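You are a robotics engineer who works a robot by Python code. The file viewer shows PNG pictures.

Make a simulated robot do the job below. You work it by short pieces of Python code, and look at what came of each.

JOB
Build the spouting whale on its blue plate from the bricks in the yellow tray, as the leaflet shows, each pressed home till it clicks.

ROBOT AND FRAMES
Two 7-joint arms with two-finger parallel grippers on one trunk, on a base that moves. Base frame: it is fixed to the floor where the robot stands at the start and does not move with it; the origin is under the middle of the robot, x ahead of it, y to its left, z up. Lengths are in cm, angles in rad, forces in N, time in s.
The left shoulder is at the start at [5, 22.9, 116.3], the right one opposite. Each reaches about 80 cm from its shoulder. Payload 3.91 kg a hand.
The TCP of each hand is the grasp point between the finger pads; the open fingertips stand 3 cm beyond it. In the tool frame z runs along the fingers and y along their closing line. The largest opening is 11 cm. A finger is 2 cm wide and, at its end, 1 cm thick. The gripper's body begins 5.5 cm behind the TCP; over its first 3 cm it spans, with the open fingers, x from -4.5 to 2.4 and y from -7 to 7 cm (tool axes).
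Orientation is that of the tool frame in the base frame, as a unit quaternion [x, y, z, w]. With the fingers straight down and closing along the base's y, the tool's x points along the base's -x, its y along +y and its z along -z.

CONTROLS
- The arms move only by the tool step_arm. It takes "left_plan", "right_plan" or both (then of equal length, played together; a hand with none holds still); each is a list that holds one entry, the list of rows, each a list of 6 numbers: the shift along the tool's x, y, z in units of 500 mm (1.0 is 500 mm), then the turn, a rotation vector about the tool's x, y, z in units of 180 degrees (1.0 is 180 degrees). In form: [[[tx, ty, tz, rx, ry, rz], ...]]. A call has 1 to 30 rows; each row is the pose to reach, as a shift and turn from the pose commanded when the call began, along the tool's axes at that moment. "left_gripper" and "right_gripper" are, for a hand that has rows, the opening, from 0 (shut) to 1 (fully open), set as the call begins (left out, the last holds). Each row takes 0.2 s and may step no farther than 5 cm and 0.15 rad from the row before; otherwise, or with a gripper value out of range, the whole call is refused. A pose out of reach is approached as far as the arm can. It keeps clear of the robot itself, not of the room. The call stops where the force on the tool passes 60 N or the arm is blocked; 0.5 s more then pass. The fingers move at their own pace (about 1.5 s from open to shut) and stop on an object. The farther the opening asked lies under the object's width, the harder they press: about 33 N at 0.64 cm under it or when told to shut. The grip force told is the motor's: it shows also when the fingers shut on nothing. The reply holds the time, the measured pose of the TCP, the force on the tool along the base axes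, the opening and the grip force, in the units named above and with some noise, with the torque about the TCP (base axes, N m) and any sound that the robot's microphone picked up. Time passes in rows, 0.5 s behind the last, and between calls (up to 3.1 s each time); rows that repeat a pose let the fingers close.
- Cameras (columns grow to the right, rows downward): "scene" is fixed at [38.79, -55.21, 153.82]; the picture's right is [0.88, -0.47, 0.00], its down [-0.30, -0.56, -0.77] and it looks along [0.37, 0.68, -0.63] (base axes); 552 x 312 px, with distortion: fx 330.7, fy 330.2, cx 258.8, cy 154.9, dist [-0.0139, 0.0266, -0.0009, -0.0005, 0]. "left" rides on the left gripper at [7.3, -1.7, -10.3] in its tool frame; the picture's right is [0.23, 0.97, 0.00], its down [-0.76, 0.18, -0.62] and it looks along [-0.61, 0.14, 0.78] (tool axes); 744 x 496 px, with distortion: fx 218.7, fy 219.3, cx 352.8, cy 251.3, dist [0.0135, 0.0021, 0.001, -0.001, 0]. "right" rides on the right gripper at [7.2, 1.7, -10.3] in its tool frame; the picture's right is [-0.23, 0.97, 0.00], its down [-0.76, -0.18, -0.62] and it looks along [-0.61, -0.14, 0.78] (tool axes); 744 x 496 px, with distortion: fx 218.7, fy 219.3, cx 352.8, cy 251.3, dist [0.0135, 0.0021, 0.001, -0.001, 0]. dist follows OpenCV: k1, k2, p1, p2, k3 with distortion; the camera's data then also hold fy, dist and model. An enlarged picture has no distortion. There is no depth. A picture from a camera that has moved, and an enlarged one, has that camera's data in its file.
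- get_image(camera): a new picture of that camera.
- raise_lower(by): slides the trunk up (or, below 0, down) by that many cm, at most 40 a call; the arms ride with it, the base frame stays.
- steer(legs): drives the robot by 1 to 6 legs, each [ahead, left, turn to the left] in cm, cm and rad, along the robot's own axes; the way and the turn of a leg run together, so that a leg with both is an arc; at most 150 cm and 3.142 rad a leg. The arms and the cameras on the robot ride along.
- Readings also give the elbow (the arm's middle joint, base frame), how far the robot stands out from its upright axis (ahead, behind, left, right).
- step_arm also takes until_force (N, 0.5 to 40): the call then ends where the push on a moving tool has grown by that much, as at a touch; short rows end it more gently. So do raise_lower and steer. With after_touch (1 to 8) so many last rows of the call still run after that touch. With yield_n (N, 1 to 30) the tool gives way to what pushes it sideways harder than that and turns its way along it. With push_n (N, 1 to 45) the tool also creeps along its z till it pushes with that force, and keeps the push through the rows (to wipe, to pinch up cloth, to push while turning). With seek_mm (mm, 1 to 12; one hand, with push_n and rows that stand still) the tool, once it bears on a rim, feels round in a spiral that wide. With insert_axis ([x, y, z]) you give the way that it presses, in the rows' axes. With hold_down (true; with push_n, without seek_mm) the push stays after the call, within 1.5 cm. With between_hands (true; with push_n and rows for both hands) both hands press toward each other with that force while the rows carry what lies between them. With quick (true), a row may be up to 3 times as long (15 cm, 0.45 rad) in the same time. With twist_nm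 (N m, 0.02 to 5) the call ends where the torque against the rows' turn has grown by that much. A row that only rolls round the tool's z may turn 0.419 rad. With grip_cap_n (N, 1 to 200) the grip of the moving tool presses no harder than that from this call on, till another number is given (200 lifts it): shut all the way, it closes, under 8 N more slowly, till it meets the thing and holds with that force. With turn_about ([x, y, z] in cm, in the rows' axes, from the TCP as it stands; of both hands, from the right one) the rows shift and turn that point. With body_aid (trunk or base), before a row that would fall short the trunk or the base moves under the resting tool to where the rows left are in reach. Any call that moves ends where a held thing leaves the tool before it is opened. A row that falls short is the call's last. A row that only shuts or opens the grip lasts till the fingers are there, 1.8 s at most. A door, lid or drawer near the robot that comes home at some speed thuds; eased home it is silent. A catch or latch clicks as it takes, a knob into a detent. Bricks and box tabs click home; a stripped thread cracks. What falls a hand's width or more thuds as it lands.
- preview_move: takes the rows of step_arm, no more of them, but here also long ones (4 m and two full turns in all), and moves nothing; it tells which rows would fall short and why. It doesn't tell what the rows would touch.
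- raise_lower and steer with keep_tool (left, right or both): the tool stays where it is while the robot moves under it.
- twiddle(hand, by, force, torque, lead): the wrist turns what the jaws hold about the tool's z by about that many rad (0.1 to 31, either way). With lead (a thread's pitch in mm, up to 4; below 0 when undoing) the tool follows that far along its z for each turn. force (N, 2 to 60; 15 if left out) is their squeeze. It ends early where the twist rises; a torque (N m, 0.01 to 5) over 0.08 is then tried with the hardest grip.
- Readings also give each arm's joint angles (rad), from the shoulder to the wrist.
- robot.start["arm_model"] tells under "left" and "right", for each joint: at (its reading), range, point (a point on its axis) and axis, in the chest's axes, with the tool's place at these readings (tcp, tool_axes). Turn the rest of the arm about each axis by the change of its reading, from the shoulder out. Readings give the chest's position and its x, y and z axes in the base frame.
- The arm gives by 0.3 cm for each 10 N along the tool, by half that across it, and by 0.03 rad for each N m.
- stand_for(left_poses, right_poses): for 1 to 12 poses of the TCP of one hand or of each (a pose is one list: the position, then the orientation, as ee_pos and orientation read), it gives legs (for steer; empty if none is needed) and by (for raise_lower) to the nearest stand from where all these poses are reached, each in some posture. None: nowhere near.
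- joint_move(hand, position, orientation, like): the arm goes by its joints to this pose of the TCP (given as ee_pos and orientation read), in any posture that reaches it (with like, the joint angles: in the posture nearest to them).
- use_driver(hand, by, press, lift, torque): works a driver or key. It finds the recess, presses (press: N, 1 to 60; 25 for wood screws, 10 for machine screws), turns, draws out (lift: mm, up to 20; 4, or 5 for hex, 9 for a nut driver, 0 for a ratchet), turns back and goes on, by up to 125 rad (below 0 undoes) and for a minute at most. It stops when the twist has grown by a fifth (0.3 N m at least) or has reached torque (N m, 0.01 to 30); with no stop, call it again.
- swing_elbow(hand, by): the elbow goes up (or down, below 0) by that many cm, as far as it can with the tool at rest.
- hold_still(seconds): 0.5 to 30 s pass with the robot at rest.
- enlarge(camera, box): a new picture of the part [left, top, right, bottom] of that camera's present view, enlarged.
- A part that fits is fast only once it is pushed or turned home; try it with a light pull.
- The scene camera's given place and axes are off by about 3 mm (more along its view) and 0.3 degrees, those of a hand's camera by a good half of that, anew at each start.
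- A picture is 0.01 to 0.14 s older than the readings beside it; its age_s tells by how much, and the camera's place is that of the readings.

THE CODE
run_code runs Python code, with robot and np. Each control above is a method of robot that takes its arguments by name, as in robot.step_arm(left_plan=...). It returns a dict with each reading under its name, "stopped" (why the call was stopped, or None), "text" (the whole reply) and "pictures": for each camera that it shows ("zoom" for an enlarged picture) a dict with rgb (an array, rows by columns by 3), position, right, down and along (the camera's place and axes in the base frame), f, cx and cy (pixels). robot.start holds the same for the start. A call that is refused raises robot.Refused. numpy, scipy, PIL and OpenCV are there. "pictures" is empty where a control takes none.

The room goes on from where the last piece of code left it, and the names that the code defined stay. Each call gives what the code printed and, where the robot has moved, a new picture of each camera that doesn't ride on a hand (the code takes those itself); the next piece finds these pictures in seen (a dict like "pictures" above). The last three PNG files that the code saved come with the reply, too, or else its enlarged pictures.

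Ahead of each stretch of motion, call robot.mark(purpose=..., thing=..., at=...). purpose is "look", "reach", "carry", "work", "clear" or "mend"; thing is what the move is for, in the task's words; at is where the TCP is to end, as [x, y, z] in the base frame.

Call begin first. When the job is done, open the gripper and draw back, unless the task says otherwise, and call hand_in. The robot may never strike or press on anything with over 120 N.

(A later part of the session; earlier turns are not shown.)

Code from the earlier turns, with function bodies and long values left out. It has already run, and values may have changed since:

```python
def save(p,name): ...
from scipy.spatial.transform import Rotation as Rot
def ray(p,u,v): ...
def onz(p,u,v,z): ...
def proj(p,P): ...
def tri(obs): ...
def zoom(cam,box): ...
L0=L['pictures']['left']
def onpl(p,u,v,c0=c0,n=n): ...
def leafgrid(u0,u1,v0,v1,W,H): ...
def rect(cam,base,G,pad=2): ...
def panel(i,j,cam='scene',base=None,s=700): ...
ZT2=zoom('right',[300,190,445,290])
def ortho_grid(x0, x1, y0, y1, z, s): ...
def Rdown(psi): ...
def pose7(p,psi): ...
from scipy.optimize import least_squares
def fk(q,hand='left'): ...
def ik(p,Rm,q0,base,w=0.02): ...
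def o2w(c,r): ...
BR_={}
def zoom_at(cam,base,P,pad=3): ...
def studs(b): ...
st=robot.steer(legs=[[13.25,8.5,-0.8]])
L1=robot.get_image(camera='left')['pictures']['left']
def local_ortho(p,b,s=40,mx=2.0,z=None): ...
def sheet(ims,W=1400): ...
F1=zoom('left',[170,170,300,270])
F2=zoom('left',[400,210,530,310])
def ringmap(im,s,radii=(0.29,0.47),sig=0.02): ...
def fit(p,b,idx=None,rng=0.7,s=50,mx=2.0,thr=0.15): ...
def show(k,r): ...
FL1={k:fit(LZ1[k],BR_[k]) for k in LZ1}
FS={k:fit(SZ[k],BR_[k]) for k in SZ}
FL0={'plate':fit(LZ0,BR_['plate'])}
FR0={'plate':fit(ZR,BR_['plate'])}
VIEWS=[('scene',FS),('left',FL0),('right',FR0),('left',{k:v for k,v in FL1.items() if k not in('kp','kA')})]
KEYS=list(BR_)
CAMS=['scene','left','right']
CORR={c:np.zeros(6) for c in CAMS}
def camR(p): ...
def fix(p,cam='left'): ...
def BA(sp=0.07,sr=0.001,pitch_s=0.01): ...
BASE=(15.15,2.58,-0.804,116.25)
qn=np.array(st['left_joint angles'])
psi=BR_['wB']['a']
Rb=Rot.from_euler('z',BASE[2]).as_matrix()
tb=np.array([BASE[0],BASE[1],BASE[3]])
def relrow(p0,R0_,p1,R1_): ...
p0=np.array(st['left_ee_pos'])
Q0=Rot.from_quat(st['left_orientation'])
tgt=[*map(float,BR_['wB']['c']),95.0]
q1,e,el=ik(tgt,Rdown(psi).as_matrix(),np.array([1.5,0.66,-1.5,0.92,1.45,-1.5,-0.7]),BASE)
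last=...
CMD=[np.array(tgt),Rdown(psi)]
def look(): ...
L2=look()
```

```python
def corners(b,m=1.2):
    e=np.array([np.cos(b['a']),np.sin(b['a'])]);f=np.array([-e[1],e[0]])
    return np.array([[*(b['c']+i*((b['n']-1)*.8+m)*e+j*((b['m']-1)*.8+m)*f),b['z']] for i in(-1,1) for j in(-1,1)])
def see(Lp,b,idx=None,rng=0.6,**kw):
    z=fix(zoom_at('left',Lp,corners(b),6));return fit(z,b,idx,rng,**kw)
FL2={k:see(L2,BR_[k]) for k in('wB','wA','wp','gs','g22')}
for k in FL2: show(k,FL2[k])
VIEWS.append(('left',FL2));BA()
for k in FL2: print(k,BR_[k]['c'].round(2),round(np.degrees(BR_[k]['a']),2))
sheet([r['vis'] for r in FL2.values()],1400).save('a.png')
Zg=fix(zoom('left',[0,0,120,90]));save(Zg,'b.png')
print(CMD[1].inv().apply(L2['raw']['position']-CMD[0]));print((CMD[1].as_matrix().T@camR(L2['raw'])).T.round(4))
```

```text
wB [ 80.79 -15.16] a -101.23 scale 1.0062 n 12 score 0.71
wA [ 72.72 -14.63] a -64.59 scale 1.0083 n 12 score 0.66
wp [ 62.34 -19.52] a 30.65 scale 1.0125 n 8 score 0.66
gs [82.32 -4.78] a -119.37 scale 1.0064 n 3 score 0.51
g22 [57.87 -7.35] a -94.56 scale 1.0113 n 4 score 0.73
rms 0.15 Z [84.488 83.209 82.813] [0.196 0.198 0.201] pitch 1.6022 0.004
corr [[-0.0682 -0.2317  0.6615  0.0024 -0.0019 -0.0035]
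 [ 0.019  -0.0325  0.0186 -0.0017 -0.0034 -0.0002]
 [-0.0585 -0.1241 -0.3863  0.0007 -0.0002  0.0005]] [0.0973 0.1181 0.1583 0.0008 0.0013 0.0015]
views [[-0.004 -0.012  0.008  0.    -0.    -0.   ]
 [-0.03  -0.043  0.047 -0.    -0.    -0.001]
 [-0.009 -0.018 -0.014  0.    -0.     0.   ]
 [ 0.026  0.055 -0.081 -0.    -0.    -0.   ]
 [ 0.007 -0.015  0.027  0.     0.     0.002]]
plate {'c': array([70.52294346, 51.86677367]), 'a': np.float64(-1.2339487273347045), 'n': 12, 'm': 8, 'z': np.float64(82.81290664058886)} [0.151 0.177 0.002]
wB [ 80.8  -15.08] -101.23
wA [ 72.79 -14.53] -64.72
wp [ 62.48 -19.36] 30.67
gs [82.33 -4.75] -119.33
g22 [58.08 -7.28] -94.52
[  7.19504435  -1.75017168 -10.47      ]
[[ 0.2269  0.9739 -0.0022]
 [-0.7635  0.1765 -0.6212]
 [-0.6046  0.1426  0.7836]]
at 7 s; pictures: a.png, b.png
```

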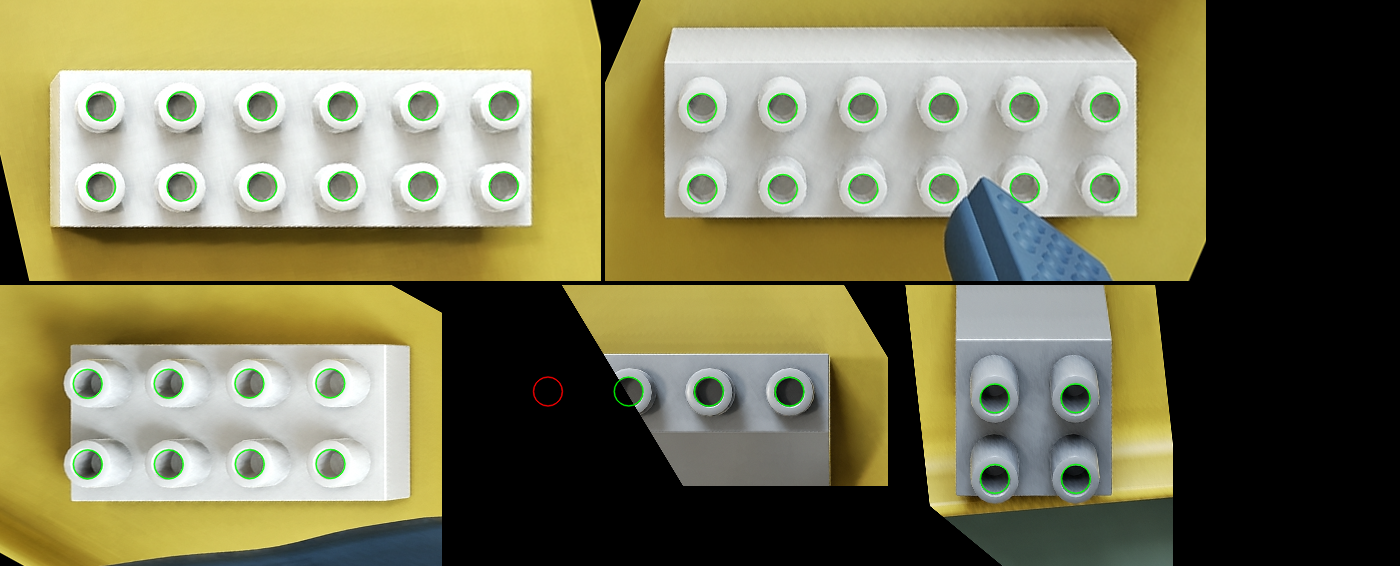

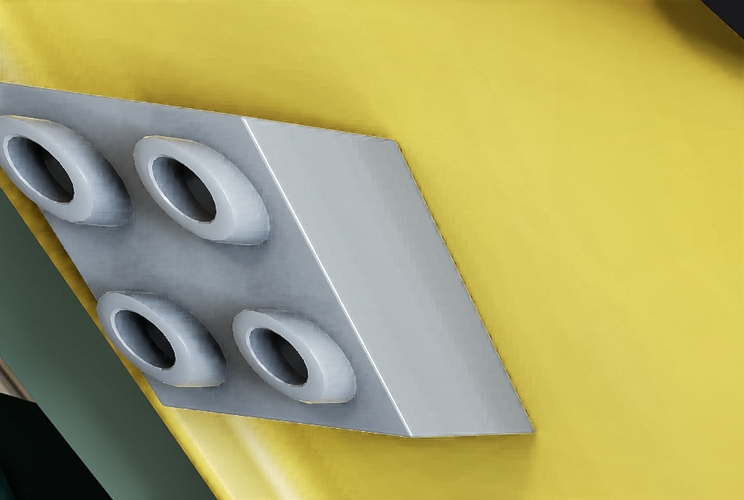

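```python
TC=np.array([7.2,-1.75,-10.38]);RC=np.array([[0.2265,0.974,0],[-0.7635,0.1775,-0.621],[-0.6048,0.1407,0.7838]]).T
u,_,v=np.linalg.svd(RC);RC=u@v
def intool(p):
    p=p.get('raw',p);return fix(dict(p,position=TC,right=RC[:,0],down=RC[:,1],along=RC[:,2]))
for Z,pp,y in ((F1,[(553,71),(553,205),(277,440),(401,461)],-5.5),(F2,[(224,46),(165,150),(281,430)],5.5)):
    for q in pp:
        o,d=ray(intool(Z),*q);print((o+d*(y-o[1])/d[1]).round(2))
b=BR_['g22']
for zt in (0.35,0.4,0.45):
    P=[onz(Zg,*q,b['z']-zt) for q in[(243,118),(411,437),(161,405)]];print(zt,((P[0]+P[2])/2).round(2),FL2['g22']['b']['c'],np.linalg.norm(P[0]-P[1]),np.linalg.norm(P[2]-P[1]))
print(fit(Zg,b)['b']['c'])
print(onz(Zg,243,118,b['z']-.4),onz(Zg,397,140,b['z']-2.32))
TA=np.array(BR_['plate']['c'])
print(robot.preview_move(left_plan=[[relrow(*CMD,[*tgt[:2],85.8],Rdown(psi)),relrow(*CMD,[80,-10,93],Rdown(psi)),relrow(*CMD,[73,49,92],Rdown(-1.23)),relrow(*CMD,[73,49,86],Rdown(-1.23)),relrow(*CMD,[68,59,92],Rdown(.33))]])['text'])
```

```text
[ 0.97 -5.5   2.94]
[-0.94 -5.5   2.95]
[ 0.93 -5.5  -4.11]
[-1.01 -5.5  -2.2 ]
[0.99 5.5  2.92]
[-0.89  5.5   3.02]
[-0.95  5.5  -2.28]
0.35 [58.02 -7.31 84.14] [57.87228648 -7.34706913] 3.1355943721387174 3.1507512359778653
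0.4 [57.97 -7.31 84.09] [57.87228648 -7.34706913] 3.14295586137521 3.158148309246212
0.45 [57.91 -7.31 84.04] [57.87228648 -7.34706913] 3.1503173506117004 3.1655453825145585
[57.97528919 -7.3105176 ]
[59.67057136 -5.86974976 84.08796904] [59.68349978 -5.85306487 82.16796904]
every row is in reach
at 7 s; pictures: scene
```

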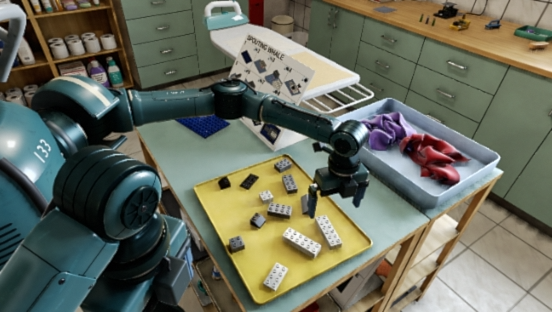

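```python
from scipy.spatial.transform import Slerp
TIP=2.96
def brief(r):
    print({k:r[k] for k in r if k in('stopped','clock','left_ee_pos','left_orientation','left_contact_force','left_torque','left_width','left_grasp_force','left_joint angles')})
    skip=('clock','left_ee','left_ori','left_contact_force:','left_torque','left_width','left_grasp','left_joint','left_elbow','right_','trunk travel','robot x','stands out','chest ')
    for l in r['text'].split('\n'):
        if not l.startswith(skip): print('   >>',l)
def yaw(Rr): 
    y=Rr.as_matrix()[:,1];return np.arctan2(-y[0],y[1])
def send(poses,grip=None,**kw):
    global last
    rows=[relrow(CMD[0],CMD[1],p,Rr) for p,Rr in poses]
    if grip is not None: kw['left_gripper']=float(np.clip(grip/11.0,0,1))
    last=robot.step_arm(left_plan=[rows],**kw);brief(last)
    if last['stopped'] or 'push_n' in kw:
        CMD[0]=np.array(last['left_ee_pos']);CMD[1]=poses[-1][1] if (poses[-1][1].inv()*Rot.from_quat(last['left_orientation'])).magnitude()<0.02 else Rot.from_quat(last['left_orientation'])
    else: CMD[0]=np.array(poses[-1][0],float);CMD[1]=poses[-1][1]
    return last
def path(wps,R1=None,v=4.2,rad=3.0,rot=(0.0,1.0),nmin=2):
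    W=[CMD[0]]+[np.array(w,float) for w in wps];R1=CMD[1] if R1 is None else R1
    P=[W[0]]
    for i in range(1,len(W)-1):
        a,b,c=W[i-1],W[i],W[i+1];ra=min(rad*2,.5*np.linalg.norm(a-b));rc=min(rad*2,.5*np.linalg.norm(c-b))
        A=b+(a-b)/np.linalg.norm(a-b)*ra;Cc=b+(c-b)/np.linalg.norm(c-b)*rc
        P+=[(1-t)**2*A+2*t*(1-t)*b+t*t*Cc for t in np.linspace(0,1,12)]
    P=np.array(P+[W[-1]]);S=np.r_[0,np.cumsum(np.linalg.norm(np.diff(P,axis=0),axis=1)+1e-9)]
    rv=(CMD[1].inv()*R1).as_rotvec()
    for n in range(nmin,31):
        t=(np.arange(n)+.5);w=np.minimum(1,np.minimum(t/3.0,(n-t)/3.5));s=np.cumsum(w)/w.sum()
        k=np.clip((s-rot[0])/(rot[1]-rot[0]),0,1)
        if (np.diff(np.r_[0,s]).max()*S[-1]<=v and np.diff(np.r_[0,k]).max()*np.linalg.norm(rv)<=0.145): break
    return [(np.array([np.interp(a*S[-1],S,P[:,j]) for j in range(3)]),CMD[1]*Rot.from_rotvec(rv*b)) for a,b in zip(s,k)]
def go(wps,R1=None,grip=None,v=4.2,rot=(0,1),rad=3.0,nmin=2,**kw): return send(path(wps,R1,v,rad,rot,nmin),grip,**kw)
def setgrip(w,**kw): return send([(CMD[0].copy(),CMD[1])],w,**kw)
c=BR_['wB']['c']
robot.mark(purpose='reach',thing='white 2x6 brick',at=[float(c[0]),float(c[1]),86.0])
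go([[*c,86.0]],Rdown(BR_['wB']['a']),grip=5.0,v=2.5)
L3=look();F3=see(L3,BR_['wB']);show('wB',F3)
print(CMD[1].inv().apply(L3['raw']['position']-CMD[0]));print((CMD[1].as_matrix().T@camR(L3['raw'])).T.round(4))
setgrip(0)
L4=look();F4=see(L4,BR_['wB']);show('wB',F4);save(L4,'l.png');sheet([F3['vis'],F4['vis']]).save('a.png')
print(CMD[1].inv().apply(L4['raw']['position']-CMD[0]));print((CMD[1].as_matrix().T@camR(L4['raw'])).T.round(4))
```

```text
{'stopped': None, 'clock': 8.7, 'left_ee_pos': [80.8, -15.08, 85.98], 'left_orientation': [0.772, 0.635, 0.001, 0.001], 'left_contact_force': [0.6, -0.1, 0.0], 'left_torque': [0.01, 0.05, -0.01], 'left_width': 5.03, 'left_grasp_force': 0.2, 'left_joint angles': [1.316, 0.698, -1.473, 0.979, 1.443, -1.407, -0.679]}
   >> left joints allow a turn about the tool's z of: [2.269, -3.665]
wB [ 80.74 -15.14] a -101.23 scale 1.0042 n 12 score 0.69
[  7.16788572  -1.73692195 -10.37      ]
[[ 0.2271  0.9739 -0.0019]
 [-0.7627  0.1767 -0.6221]
 [-0.6055  0.1427  0.7829]]
{'stopped': None, 'clock': 9.5, 'left_ee_pos': [80.83, -15.16, 86.08], 'left_orientation': [0.772, 0.635, 0.001, 0.0], 'left_contact_force': [0.5, -0.7, 0.2], 'left_torque': [0.01, -0.04, -0.01], 'left_width': 3.04, 'left_grasp_force': 33.2, 'left_joint angles': [1.318, 0.698, -1.473, 0.981, 1.442, -1.408, -0.679]}
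   >> left_mean force: [0.18, 0.14, 0.13]
   >> left joints allow a turn about the tool's z of: [2.269, -3.665]
wB [ 80.86 -15.21] a -101.09 scale 1.0095 n 12 score 0.68
[  7.14632124  -1.74283577 -10.52      ]
[[ 0.2275  0.9738 -0.0026]
 [-0.7628  0.1766 -0.622 ]
 [-0.6052  0.1435  0.783 ]]
at 10 s; pictures: scene, l.png, a.png
```

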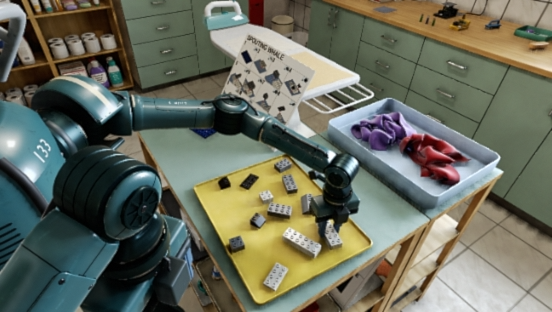

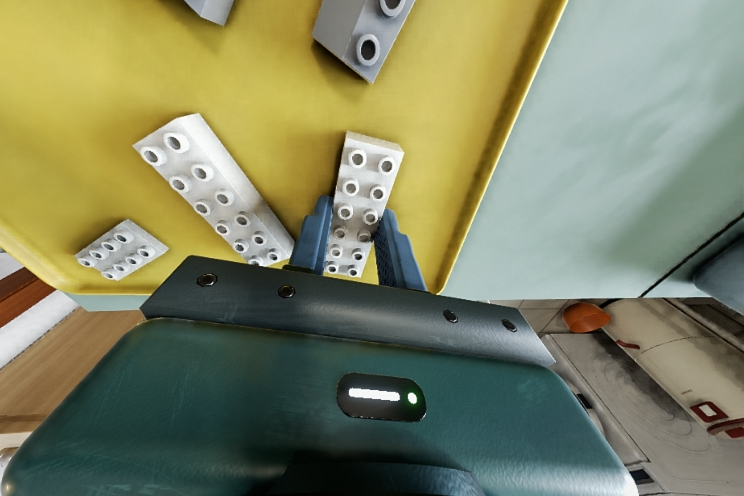

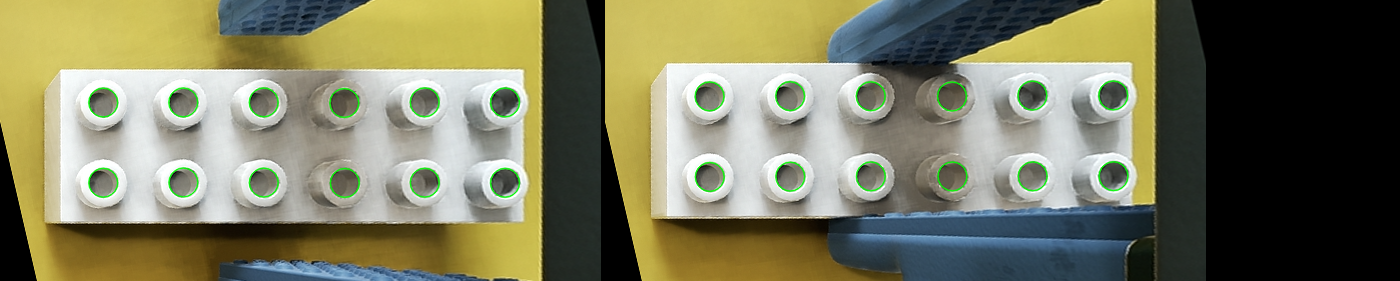

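```python
TC=np.array([7.2,-1.74,-10.4])
def atcmd(p):
    p=p.get('raw',p);M=CMD[1].as_matrix()@RC
    q=fix(dict(p,position=CMD[0]+CMD[1].apply(TC),right=M[:,0],down=M[:,1],along=M[:,2]));q['raw']=p;return q
def pnp(r,dof=4,thr=0.45):
    b=r['b'];p=r['p'];o=[x for x in r['obs'] if x[3]>thr];ii=np.array([x[0] for x in o])
    loc=np.stack([ii//b['m']-(b['n']-1)/2,ii%b['m']-(b['m']-1)/2,0*ii],1)*1.6
    D=np.array([ray(p,*x[1])[1] for x in o]);O=np.array(p['position'])
    def f(x):
        Rr=Rot.from_euler('z',x[3])*Rot.from_rotvec([*x[4:6],0] if dof==6 else [0,0,0])
        return np.r_[np.cross(Rr.apply(loc)+x[:3]-O,D).ravel()/0.01,x[4:]/0.1,(x[2]-b['z'])/0.5]
    s=least_squares(f,np.r_[b['c'],b['z'],b['a'],np.zeros(dof-4)],loss='soft_l1',f_scale=1.5)
    return s.x,float(np.sqrt((s.fun**2).mean())*0.01),len(o)
def meas(b,idx=None,rng=0.6,name='',**kw):
    Lp=atcmd(L4);z=atcmd(zoom_at('left',Lp,corners(b),4));r=fit(z,b,idx,rng,**kw)
    r['x'],e,n=pnp(r);x6,e6,_=pnp(r,6);r['x6']=x6
    print(name,'xyz',r['x'][:3].round(3),'a',np.degrees(r['x'][3]).round(2),'rms',round(e,3),'n',n,'| 6dof',x6[:3].round(3),np.degrees(x6[3:]).round(2),round(e6,3),'| at z',r['b']['c'].round(3),round(b['z'],3))
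    return r
PL=dict(BR_['plate'])
def cell(u,v,PLx=None):
    P=PLx or PL;e=np.array([np.cos(P['a']),np.sin(P['a'])]);f=np.array([-e[1],e[0]]);return P['c']+1.6*(u-5.5)*e+1.6*(v-3.5)*f
def grasped(k,r):
    x=r['x'];return dict(k=k,t=CMD[1].inv().apply(x[:3]-CMD[0]),da=x[3]-yaw(CMD[1]))
def heldb(H):
    P=CMD[0]+CMD[1].apply(H['t']);return dict(BR_[H['k']],c=P[:2],z=P[2],a=yaw(CMD[1])+H['da'])
r=meas(BR_['wB'],name='held');H=grasped('wB',r);print(H)
def tcp_for(H,c,z,a):
    Rr=Rdown(a-H['da']);return np.array([*c,z])-Rr.apply(H['t']),Rr
T,RT=tcp_for(H,cell(7.5,4.5),PL['z']+1.92,PL['a']);print(T,np.degrees(yaw(RT)))
robot.mark(purpose='carry',thing='white 2x6 brick',at=T.tolist())
go([[*CMD[0][:2],92.5],[*T[:2],92.5],T+[0,0,1.3]],RT,rot=(0.08,0.88))
L5=look();save(L5,'l.png')
rh=meas(heldb(H),name='held');rp=meas(PL,name='plate')
sheet([rp['vis'],rh['vis']],1800).save('a.png')
```

```text
held xyz [ 80.83  -15.083  84.463] a -101.18 rms 0.004 n 12 | 6dof [ 80.832 -15.098  84.433] [-101.22   -0.26   -0.28] 0.004 | at z [ 80.822 -15.063] 84.488
{'k': 'wB', 't': array([0.00273285, 0.03266441, 1.53745866]), 'da': np.float64(0.0009267163455077831)}
[73.06073083 49.36208367 86.2703653 ] -70.75315114722115
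{'stopped': None, 'clock': 14.1, 'left_ee_pos': [73.1, 49.41, 87.55], 'left_orientation': [0.579, 0.815, 0.0, 0.001], 'left_contact_force': [0.5, -0.5, -0.2], 'left_torque': [0.03, -0.02, -0.02], 'left_width': 3.04, 'left_grasp_force': 33.2, 'left_joint angles': [1.41, 2.087, -1.904, 1.223, 1.826, -1.159, -1.363]}
   >> left joints allow a turn about the tool's z of: [1.571, -4.538]
held xyz [73.073 49.368 86.042] a -70.77 rms 0.007 n 12 | 6dof [73.073 49.368 86.042] [-70.79  -0.39  -0.01] 0.007 | at z [73.072 49.369] 86.033
plate xyz [70.457 51.815 82.847] a -70.7 rms 0.01 n 50 | 6dof [70.46  51.815 82.854] [-70.73  -0.22   0.31] 0.009 | at z [70.462 51.805] 82.813
at 14 s; pictures: scene, l.png, a.png
```

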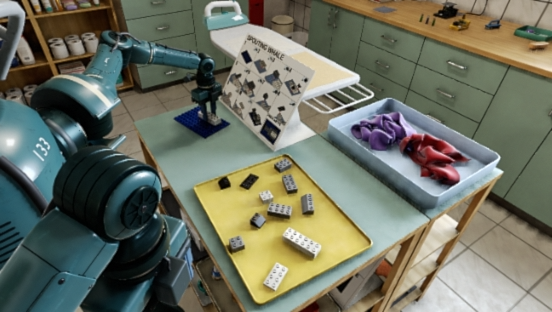

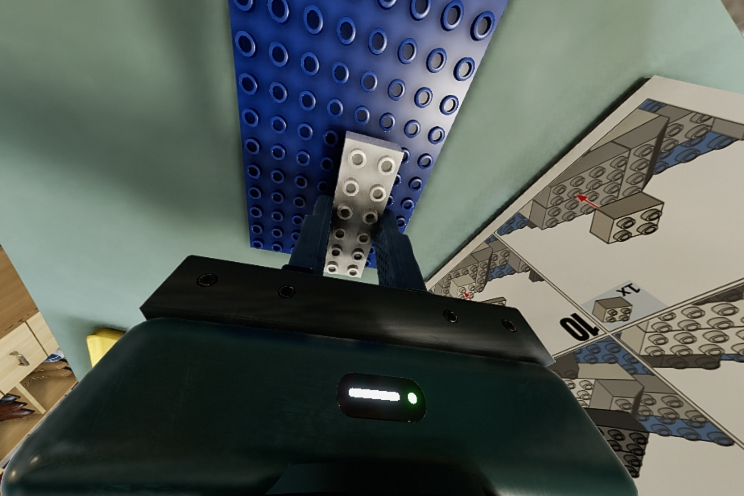

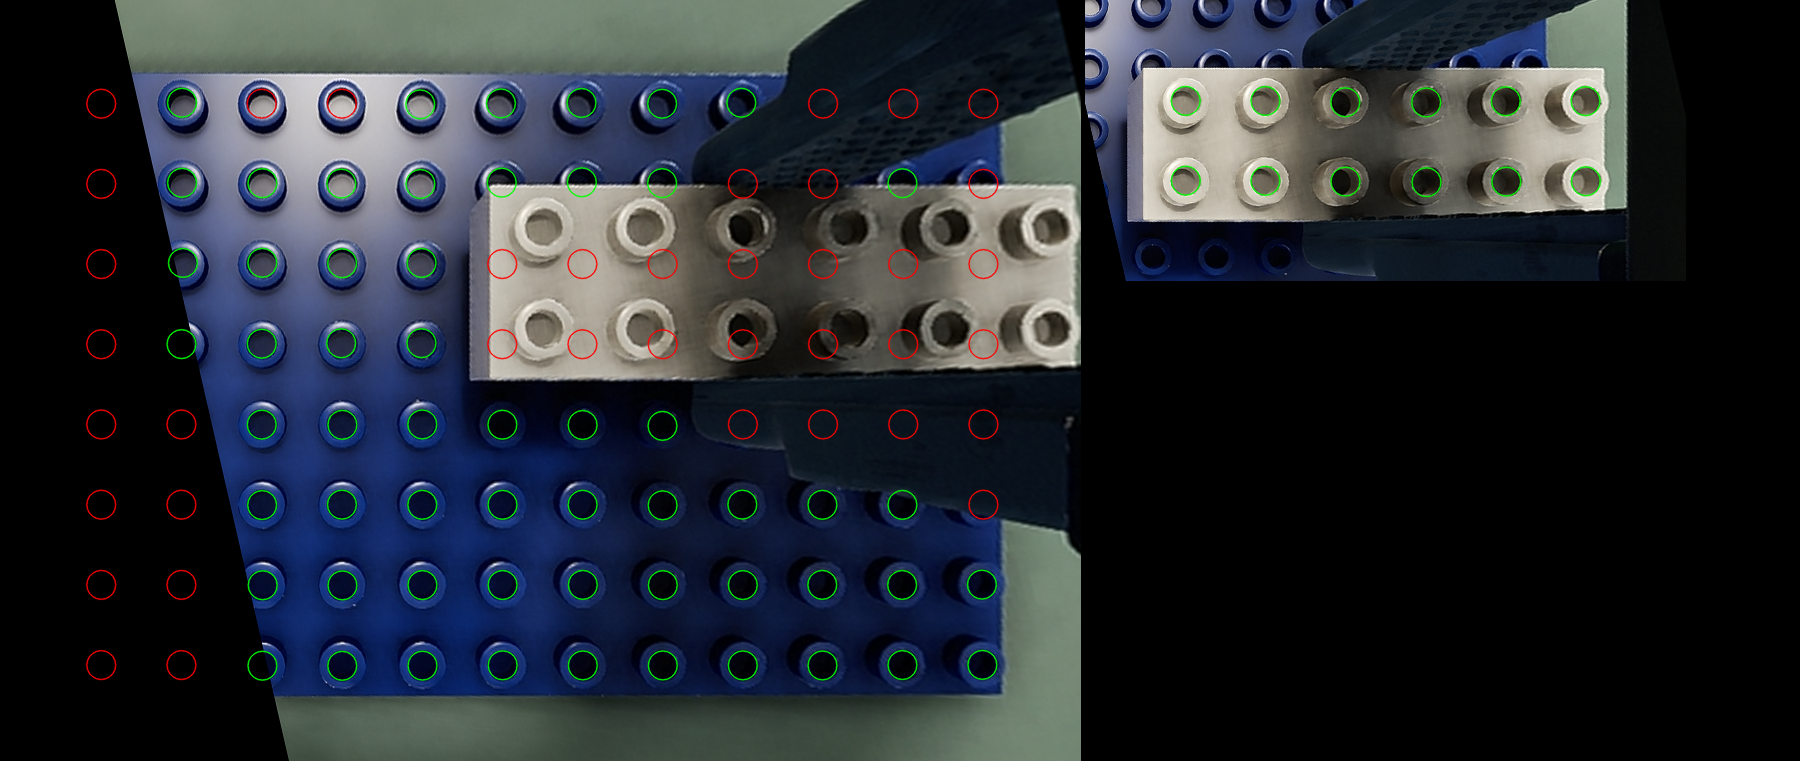

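```python
PL.update(c=rp['x'][:2],z=rp['x'][2],a=rp['x'][3]);H=grasped('wB',rh)
T,RT=tcp_for(H,cell(7.5,4.5),PL['z']+1.92,PL['a']);print(T)
robot.mark(purpose='work',thing='white 2x6 brick',at=T.tolist())
send([(T+[0,0,dz],RT) for dz in (0.85,0.6,0.4,0.25,0.1,0.0,-0.1)])
rh=meas(heldb(H),name='held');rp=meas(PL,name='plate')
def gap(rh,rp,u,v,h):
    P=dict(c=rp['x'][:2],a=rp['x'][3]);d=rh['x'][:2]-cell(u,v,P);a=P['a']
    print('   offset u,v',(Rot.from_euler('z',-a).apply([*d,0])[:2]).round(3),'gap',round(rh['x'][2]-rp['x'][2]-h,3),'turn',round((np.degrees(rh['x'][3]-a)+45)%90-45,2))
gap(rh,rp,7.5,4.5,1.92)
save(zoom('left',[300,90,450,190]),'a.png')
```

```text
[73.01287523 49.31748528 86.29556404]
{'stopped': None, 'clock': 15.7, 'left_ee_pos': [73.1, 49.29, 86.62], 'left_orientation': [0.58, 0.815, 0.001, 0.001], 'left_contact_force': [-0.5, 0.5, 9.3], 'left_torque': [0.01, 0.05, -0.01], 'left_width': 3.04, 'left_grasp_force': 33.4, 'left_joint angles': [1.435, 2.079, -1.936, 1.213, 1.82, -1.143, -1.363]}
   >> left joints allow a turn about the tool's z of: [1.571, -4.538]
held xyz [73.031 49.322 84.657] a -70.67 rms 0.004 n 12 | 6dof [73.034 49.318 84.647] [-70.69  -0.26  -0.1 ] 0.004 | at z [73.025 49.324] 84.667
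plate xyz [70.446 51.798 82.39 ] a -70.65 rms 0.008 n 54 | 6dof [70.449 51.8   82.39 ] [-70.67  -0.24   0.08] 0.007 | at z [70.397 51.92 ] 82.847
   offset u,v [-0.007  0.019] gap 0.346 turn -0.01
at 16 s; pictures: scene, a.png
```

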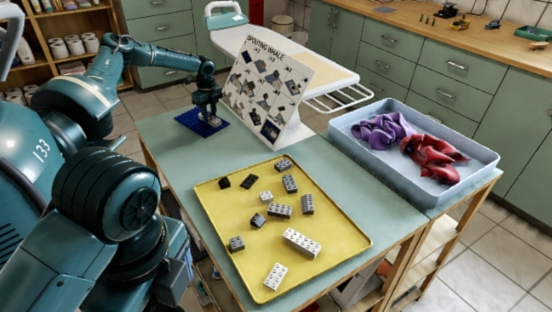

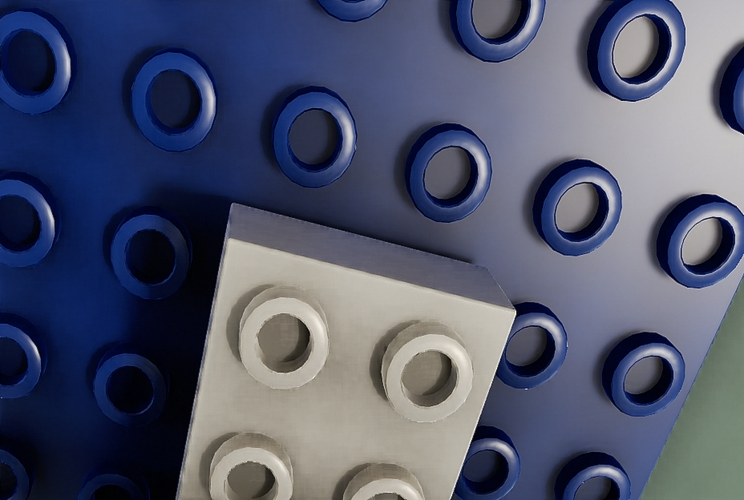

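```python
send([(T+[0,0,dz],RT) for dz in (-0.3,-0.5,-0.7,-0.8)])
def platenow(): return dict(PL,z=PL['z']+CMD[0][2]-last['left_ee_pos'][2])
rh=meas(heldb(H),name='held');rp=meas(platenow(),name='plate');gap(rh,rp,7.5,4.5,1.92)
save(zoom('left',[300,90,450,190]),'a.png')
```

```text
{'stopped': None, 'clock': 16.7, 'left_ee_pos': [73.09, 49.29, 86.57], 'left_orientation': [0.579, 0.816, 0.003, 0.002], 'left_contact_force': [-2.4, -0.1, 25.5], 'left_torque': [0.05, 0.08, -0.06], 'left_width': 3.04, 'left_grasp_force': 32.7, 'left_joint angles': [1.44, 2.075, -1.946, 1.206, 1.822, -1.138, -1.367]}
   >> left joints allow a turn about the tool's z of: [1.571, -4.538]
held xyz [73.03  49.322 83.957] a -70.67 rms 0.004 n 12 | 6dof [73.033 49.319 83.949] [-70.69  -0.29  -0.09] 0.004 | at z [73.025 49.324] 83.967
plate xyz [70.447 51.803 81.753] a -70.66 rms 0.012 n 53 | 6dof [70.455 51.807 81.748] [-70.71  -0.55   0.12] 0.009 | at z [70.441 51.81 ] 81.773
   offset u,v [-0.004  0.016] gap 0.284 turn -0.01
at 17 s; pictures: scene, a.png
```

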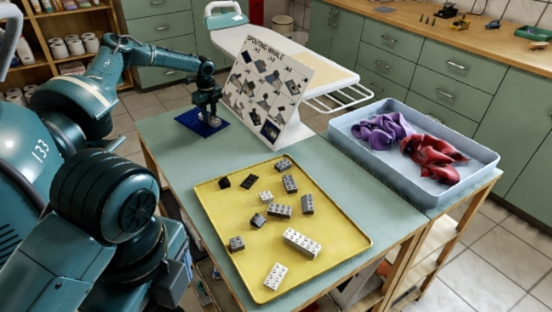

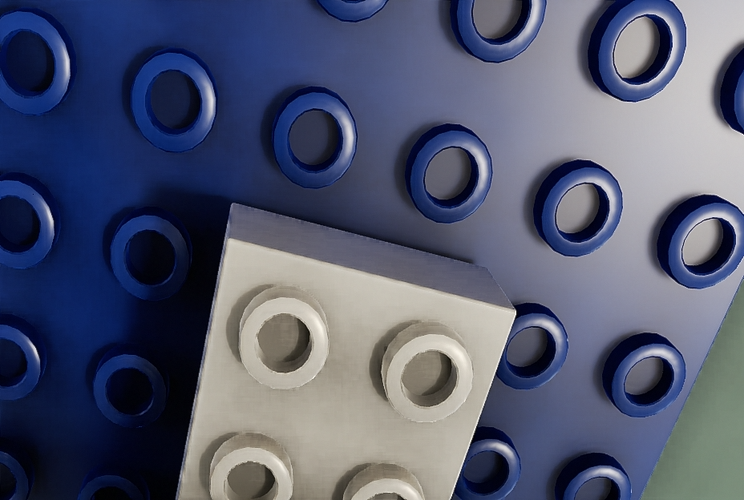

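```python
send([(T+[0,0,dz],RT) for dz in (-1.05,-1.3,-1.45)])
rh=meas(heldb(H),name='held');rp=meas(platenow(),name='plate');gap(rh,rp,7.5,4.5,1.92)
save(zoom('left',[300,90,450,190]),'a.png')
```

```text
{'stopped': None, 'clock': 17.6, 'left_ee_pos': [73.01, 49.31, 86.27], 'left_orientation': [0.579, 0.816, 0.003, 0.003], 'left_contact_force': [-1.4, 1.4, 33.5], 'left_torque': [0.02, 0.11, -0.06], 'left_width': 3.04, 'left_grasp_force': 32.8, 'left_joint angles': [1.449, 2.068, -1.963, 1.194, 1.831, -1.129, -1.374]}
   >> left joints allow a turn about the tool's z of: [1.571, -4.538]
   >> heard: click
held xyz [73.046 49.302 83.284] a -70.72 rms 0.005 n 12 | 6dof [73.042 49.309 83.299] [-70.72  -0.59   0.13] 0.004 | at z [73.03  49.318] 83.317
plate xyz [70.442 51.806 81.411] a -70.71 rms 0.011 n 51 | 6dof [70.449 51.809 81.403] [-70.75  -0.58   0.27] 0.009 | at z [70.438 51.809] 81.423
   offset u,v [0.024 0.03 ] gap -0.047 turn -0.01
at 18 s; pictures: scene, a.png
```

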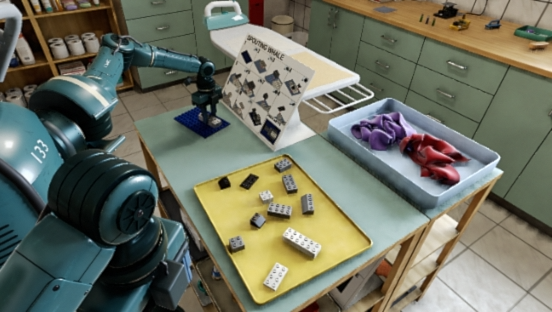

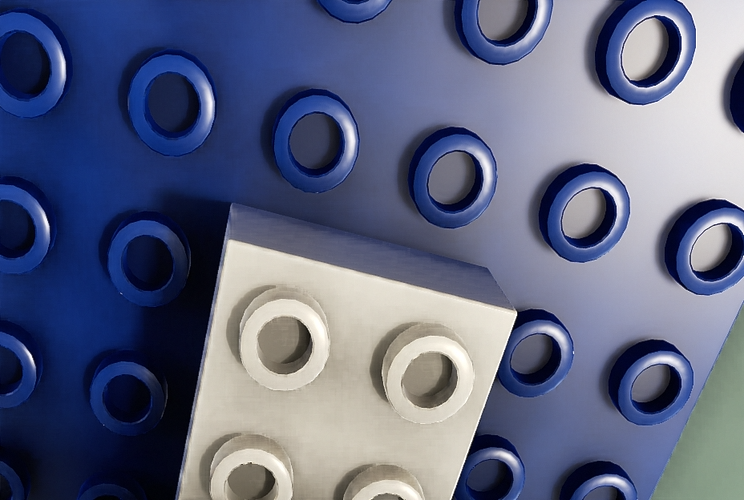

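```python
send([(T+[0,0,dz],RT) for dz in (-0.6,0.12,0.12,0.12)])
rh=meas(heldb(H),name='held');rp=meas(platenow(),name='plate');gap(rh,rp,7.5,4.5,1.92)
if rh['x'][2]-rp['x'][2]-1.92<0.06:
    robot.mark(purpose='clear',thing='white 2x6 brick',at=[T[0],T[1],92.0])
    send([(T,RT)],4.6)
    b=BR_['wA'];G=np.array([*b['c'],86.0]);RG_=Rdown(b['a']+np.pi/2)
    robot.mark(purpose='reach',thing='second white 2x6 brick',at=G.tolist())
    go([[*T[:2],93.5],[*G[:2],93.5],G+[0,0,2.6]],RG_,grip=11,rot=(0.08,0.9))
    r=meas(BR_['wA'],name='wA');L6=look();save(L6,'l.png');sheet([r['vis']]).save('a.png')
```

```text
{'stopped': None, 'clock': 18.5, 'left_ee_pos': [73.07, 49.26, 86.32], 'left_orientation': [0.58, 0.815, 0.0, 0.001], 'left_contact_force': [-1.1, 0.0, -1.2], 'left_torque': [-0.01, -0.01, 0.0], 'left_width': 3.04, 'left_grasp_force': 32.7, 'left_joint angles': [1.435, 2.08, -1.939, 1.216, 1.824, -1.14, -1.363]}
   >> left_mean force: [-0.34, -0.1, -0.75]
   >> left joints allow a turn about the tool's z of: [1.571, -4.538]
held xyz [73.045 49.302 84.854] a -70.73 rms 0.005 n 12 | 6dof [73.04  49.31  84.874] [-70.72  -0.52   0.17] 0.004 | at z [73.03  49.318] 84.887
plate xyz [70.445 51.807 82.978] a -70.7 rms 0.012 n 53 | 6dof [70.453 51.81  82.975] [-70.75  -0.57   0.27] 0.01 | at z [70.448 51.801] 82.943
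   offset u,v [0.024 0.026] gap -0.044 turn -0.03
{'stopped': None, 'clock': 19.3, 'left_ee_pos': [73.0, 49.39, 86.18], 'left_orientation': [0.58, 0.815, 0.0, 0.002], 'left_contact_force': [-0.7, 0.7, -0.4], 'left_torque': [-0.01, -0.01, 0.02], 'left_width': 4.62, 'left_grasp_force': 0.0, 'left_joint angles': [1.438, 2.077, -1.946, 1.208, 1.827, -1.138, -1.37]}
   >> left joints allow a turn about the tool's z of: [1.571, -4.538]
{'stopped': None, 'clock': 23.8, 'left_ee_pos': [72.74, -14.6, 88.78], 'left_orientation': [-0.217, 0.976, 0.0, 0.001], 'left_contact_force': [-0.2, -0.3, -1.5], 'left_torque': [-0.01, 0.0, 0.01], 'left_width': 11.0, 'left_grasp_force': 0.1, 'left_joint angles': [1.26, 0.836, -1.368, 1.443, 1.367, -1.515, 1.834]}
   >> left joints allow a turn about the tool's z of: [4.712, -1.222]
wA xyz [ 72.855 -14.312  84.397] a -64.5 rms 0.001 n 12 | 6dof [ 72.855 -14.312  84.397] [-64.5   -0.07   0.  ] 0.001 | at z [ 72.818 -14.343] 84.488
at 24 s; pictures: scene, l.png, a.png
```

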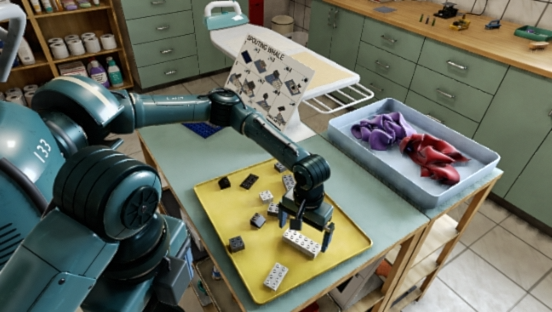

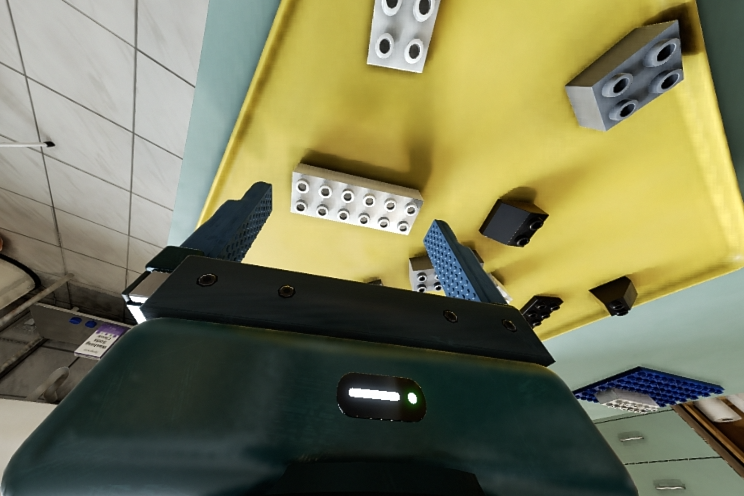

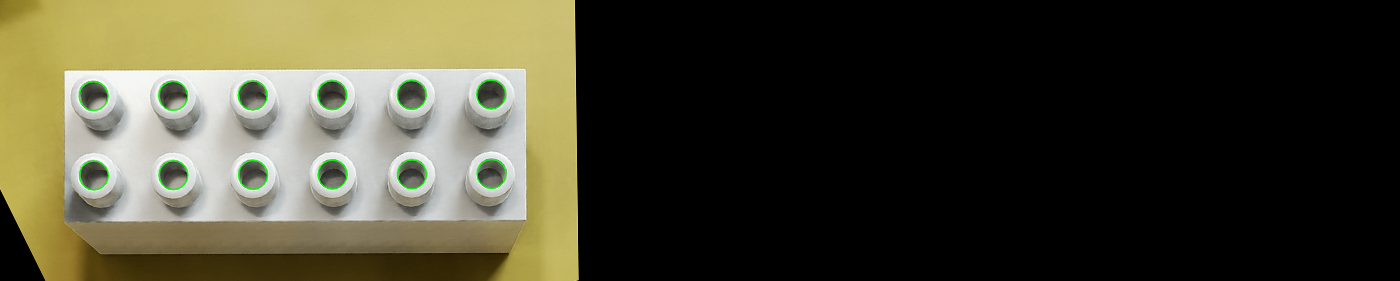

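```python
def grab(k,r,dpsi,zoff=1.53,off=(0,0),grip=None,**kw):
    x=r['x'];Rr=Rdown(x[3]+dpsi);G=x[:3]+[0,0,zoff]+Rot.from_euler('z',x[3]).apply([*off,0])
    go([G],Rr,v=1.6,grip=grip,nmin=3)
    setgrip(0,**kw)
    rr=meas(dict(BR_[k],c=x[:2],z=x[2],a=x[3]),name='held');Hh=grasped(k,rr);print(Hh);return Hh
print(CMD[1].inv().apply(L6['raw']['position']-CMD[0]));print((CMD[1].as_matrix().T@camR(L6['raw'])).T.round(4))
H=grab('wA',r,np.pi/2)
T,RT=tcp_for(H,cell(7.5,2.5),PL['z']+1.92,PL['a']);print(T,np.degrees(yaw(RT)))
EU=lambda:np.array([np.cos(PL['a']),np.sin(PL['a']),0]);EV=lambda:np.array([-np.sin(PL['a']),np.cos(PL['a']),0])
robot.mark(purpose='carry',thing='second white 2x6 brick',at=T.tolist())
Tp=T-0.15*EV()
go([[*CMD[0][:2],93],[*Tp[:2],93.5],Tp+[0,0,2.8]],RT,rot=(0.08,0.88))
L5=look();save(L5,'l.png')
rh=meas(heldb(H),name='held');rp=meas(PL,name='plate');gap(rh,rp,7.5,2.5,1.92)
def built(u,v,n,m,h,da=0): return dict(c=cell(u,v),a=PL['a']+da,n=n,m=m,z=PL['z']+h)
rb=meas(built(7.5,4.5,6,2,1.92),name='first');print(cell(7.5,4.5))
sheet([rp['vis'],rh['vis'],rb['vis']],1800).save('a.png')
```

```text
[  7.30583772  -1.63489816 -10.44      ]
[[ 0.2226  0.9749  0.0008]
 [-0.7613  0.1743 -0.6245]
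 [-0.609   0.1385  0.781 ]]
{'stopped': None, 'clock': 24.9, 'left_ee_pos': [72.88, -14.34, 85.9], 'left_orientation': [-0.221, 0.975, 0.0, 0.002], 'left_contact_force': [-0.1, 0.2, 0.3], 'left_torque': [0.0, 0.01, 0.0], 'left_width': 11.0, 'left_grasp_force': 0.0, 'left_joint angles': [1.211, 0.827, -1.377, 1.414, 1.34, -1.459, 1.827]}
   >> left joints allow a turn about the tool's z of: [4.712, -1.222]
{'stopped': None, 'clock': 25.9, 'left_ee_pos': [72.88, -14.35, 85.89], 'left_orientation': [-0.221, 0.975, 0.0, 0.002], 'left_contact_force': [0.3, 0.0, 0.8], 'left_torque': [0.0, 0.0, -0.01], 'left_width': 9.43, 'left_grasp_force': 32.7, 'left_joint angles': [1.21, 0.827, -1.377, 1.414, 1.34, -1.459, 1.827]}
   >> left_mean force: [0.18, -0.04, 0.05]
   >> left joints allow a turn about the tool's z of: [4.712, -1.222]
held xyz [ 72.776 -14.33   84.508] a -64.83 rms 0.002 n 12 | 6dof [ 72.777 -14.33   84.507] [-64.8   -0.07   0.07] 0.002 | at z [ 72.831 -14.286] 84.397
{'k': 'wA', 't': array([0.07862835, 0.01698671, 1.4182797 ]), 'da': np.float64(-1.5765935255247496)}
[70.08420239 48.27683266 86.18575562] 19.629332566129634
{'stopped': None, 'clock': 30.6, 'left_ee_pos': [69.92, 48.31, 89.06], 'left_orientation': [-0.171, 0.985, 0.0, 0.0], 'left_contact_force': [-0.4, 0.5, -0.5], 'left_torque': [0.01, 0.0, 0.0], 'left_width': 9.42, 'left_grasp_force': 32.7, 'left_joint angles': [1.311, 2.204, -1.826, 1.415, 1.815, -1.143, 0.286]}
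   >> left joints allow a turn about the tool's z of: [3.316, -2.793]
held xyz [69.857 48.221 87.557] a -70.76 rms 0.003 n 12 | 6dof [69.858 48.221 87.554] [-70.72   0.08   0.07] 0.003 | at z [69.844 48.21 ] 87.567
plate xyz [70.519 51.853 82.741] a -70.85 rms 0.005 n 46 | 6dof [70.517 51.851 82.749] [-70.86  -0.15  -0.09] 0.003 | at z [70.477 51.806] 82.847
   offset u,v [ 0.014 -0.217] gap 2.895 turn 0.09
first xyz [73.09  49.367 84.673] a -70.76 rms 0.001 n 6 | 6dof [73.088 49.367 84.677] [-70.81  -0.16  -0.07] 0.001 | at z [73.028 49.33 ] 84.767
[73.02465222 49.32391556]
at 31 s; pictures: scene, l.png, a.png
```

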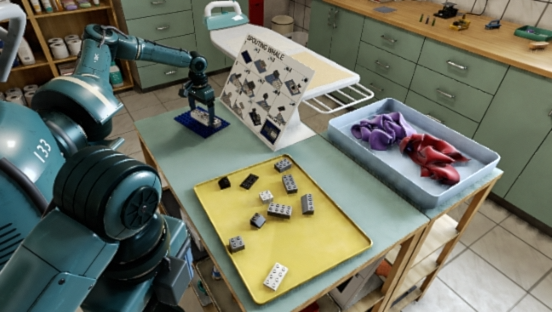

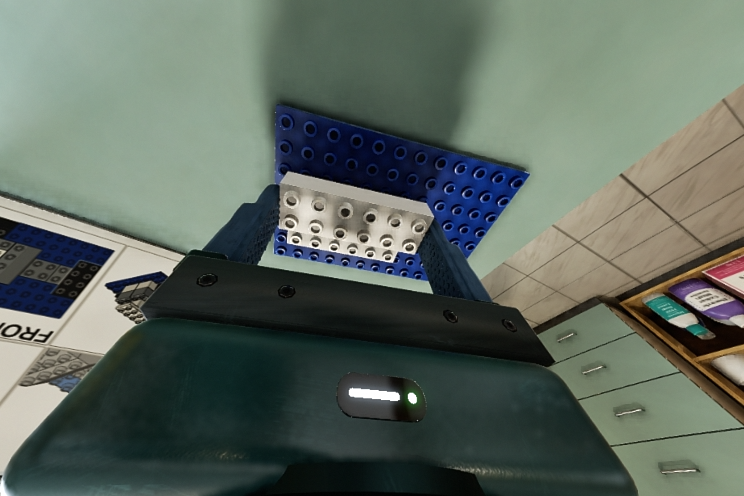

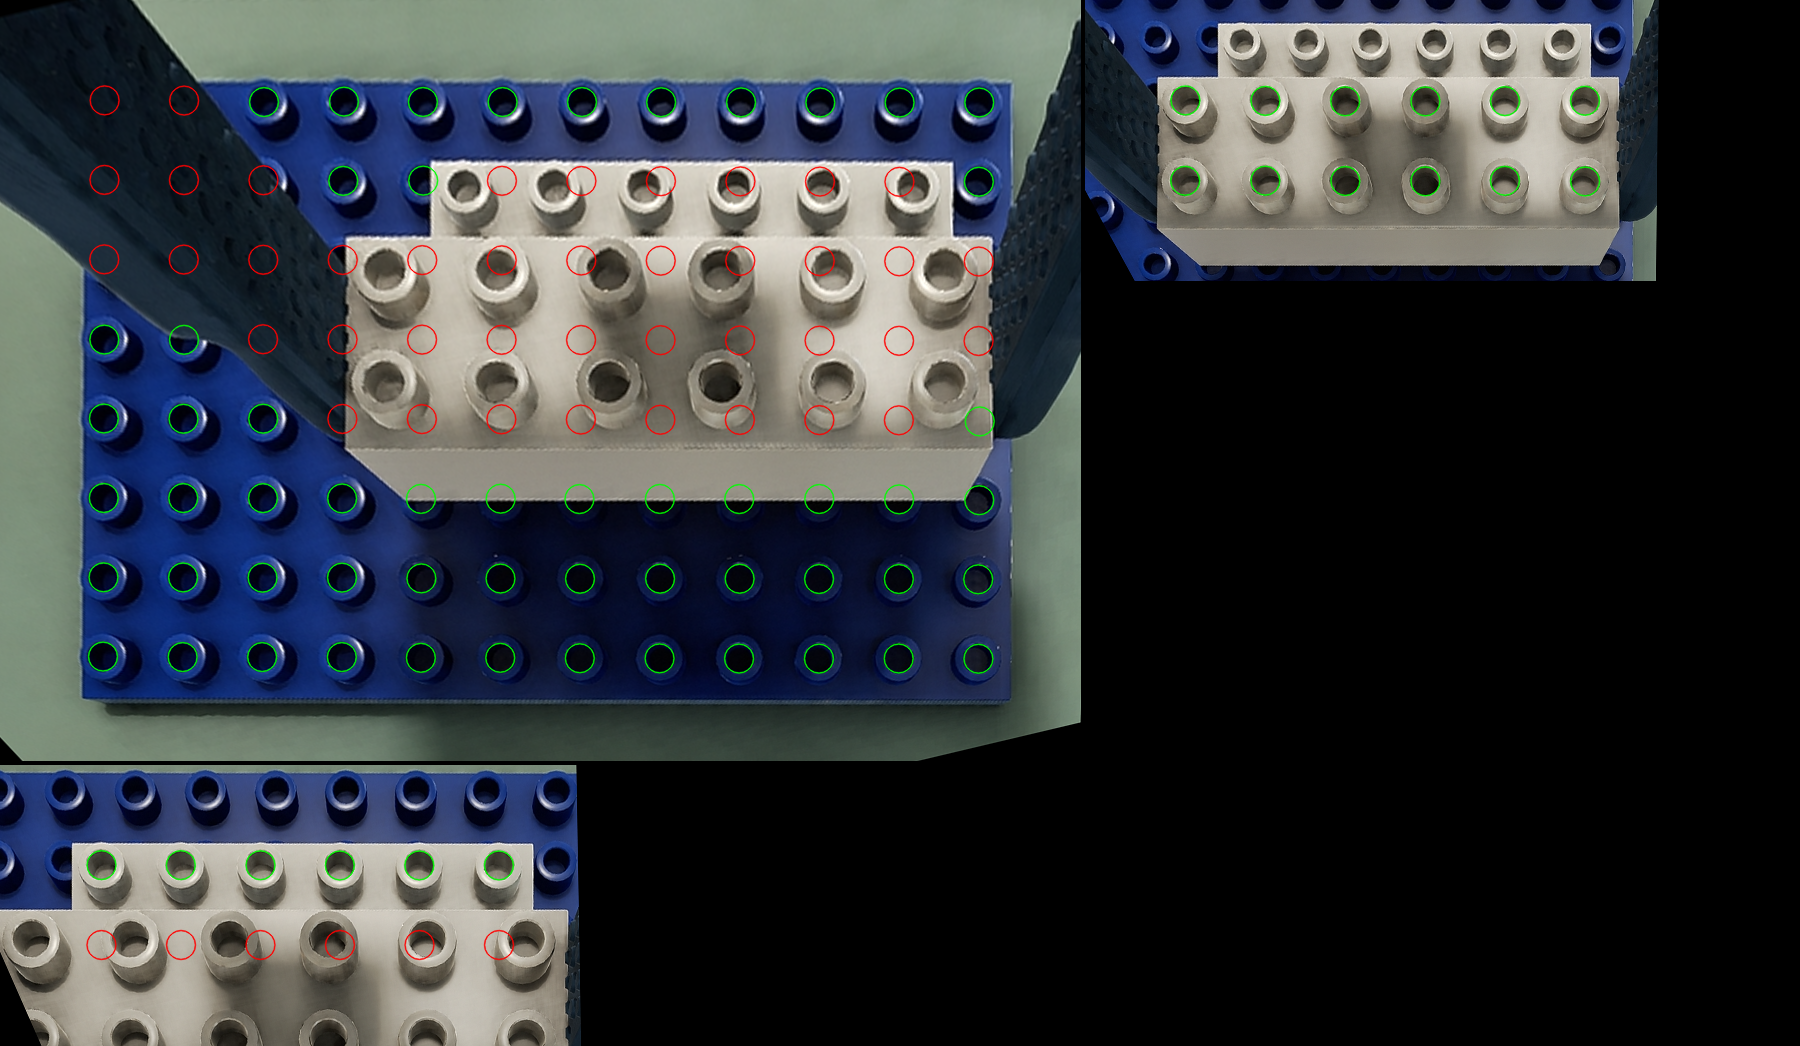

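```python
def upd(rh,rp,k):
    global H
    PL.update(c=rp['x'][:2].copy(),z=rp['x'][2],a=rp['x'][3]);H=grasped(k,rh)
upd(rh,rp,'wA')
T,RT=tcp_for(H,cell(7.5,2.5),PL['z']+1.92,PL['a']);print(T)
send([(T+[0,0,dz]-s*EV(),RT) for dz,s in ((2.3,.18),(1.6,.14),(1.1,.06),(0.85,0.02))])
rh=meas(heldb(H),name='held');rp=meas(PL,name='plate');gap(rh,rp,7.5,2.5,1.92)
rb=meas(built(7.5,4.5,6,2,1.92),name='first');print(cell(7.5,4.5))
```

```text
[70.14294576 48.31126611 86.09039521]
{'stopped': None, 'clock': 31.9, 'left_ee_pos': [70.1, 48.29, 86.84], 'left_orientation': [-0.171, 0.985, 0.0, -0.001], 'left_contact_force': [0.4, 0.1, 0.1], 'left_torque': [0.05, 0.01, -0.01], 'left_width': 9.42, 'left_grasp_force': 32.8, 'left_joint angles': [1.34, 2.169, -1.899, 1.382, 1.82, -1.096, 0.276]}
   >> left joints allow a turn about the tool's z of: [3.316, -2.793]
held xyz [70.042 48.3   85.509] a -70.85 rms 0.003 n 12 | 6dof [70.044 48.3   85.505] [-70.79   0.13   0.11] 0.003 | at z [70.038 48.299] 85.511
plate xyz [70.471 51.885 82.825] a -70.91 rms 0.005 n 46 | 6dof [70.469 51.884 82.831] [-70.93  -0.13  -0.11] 0.004 | at z [70.508 51.928] 82.741
   offset u,v [0.047 0.022] gap 0.764 turn 0.06
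first xyz [73.04  49.395 84.755] a -70.85 rms 0.002 n 12 | 6dof [73.04  49.395 84.755] [-70.85   0.01  -0.01] 0.002 | at z [73.109 49.433] 84.661
[73.08015628 49.35512741]
at 32 s; pictures: scene, 144_zoom.png, 145_zoom.png, 146_zoom.png
```

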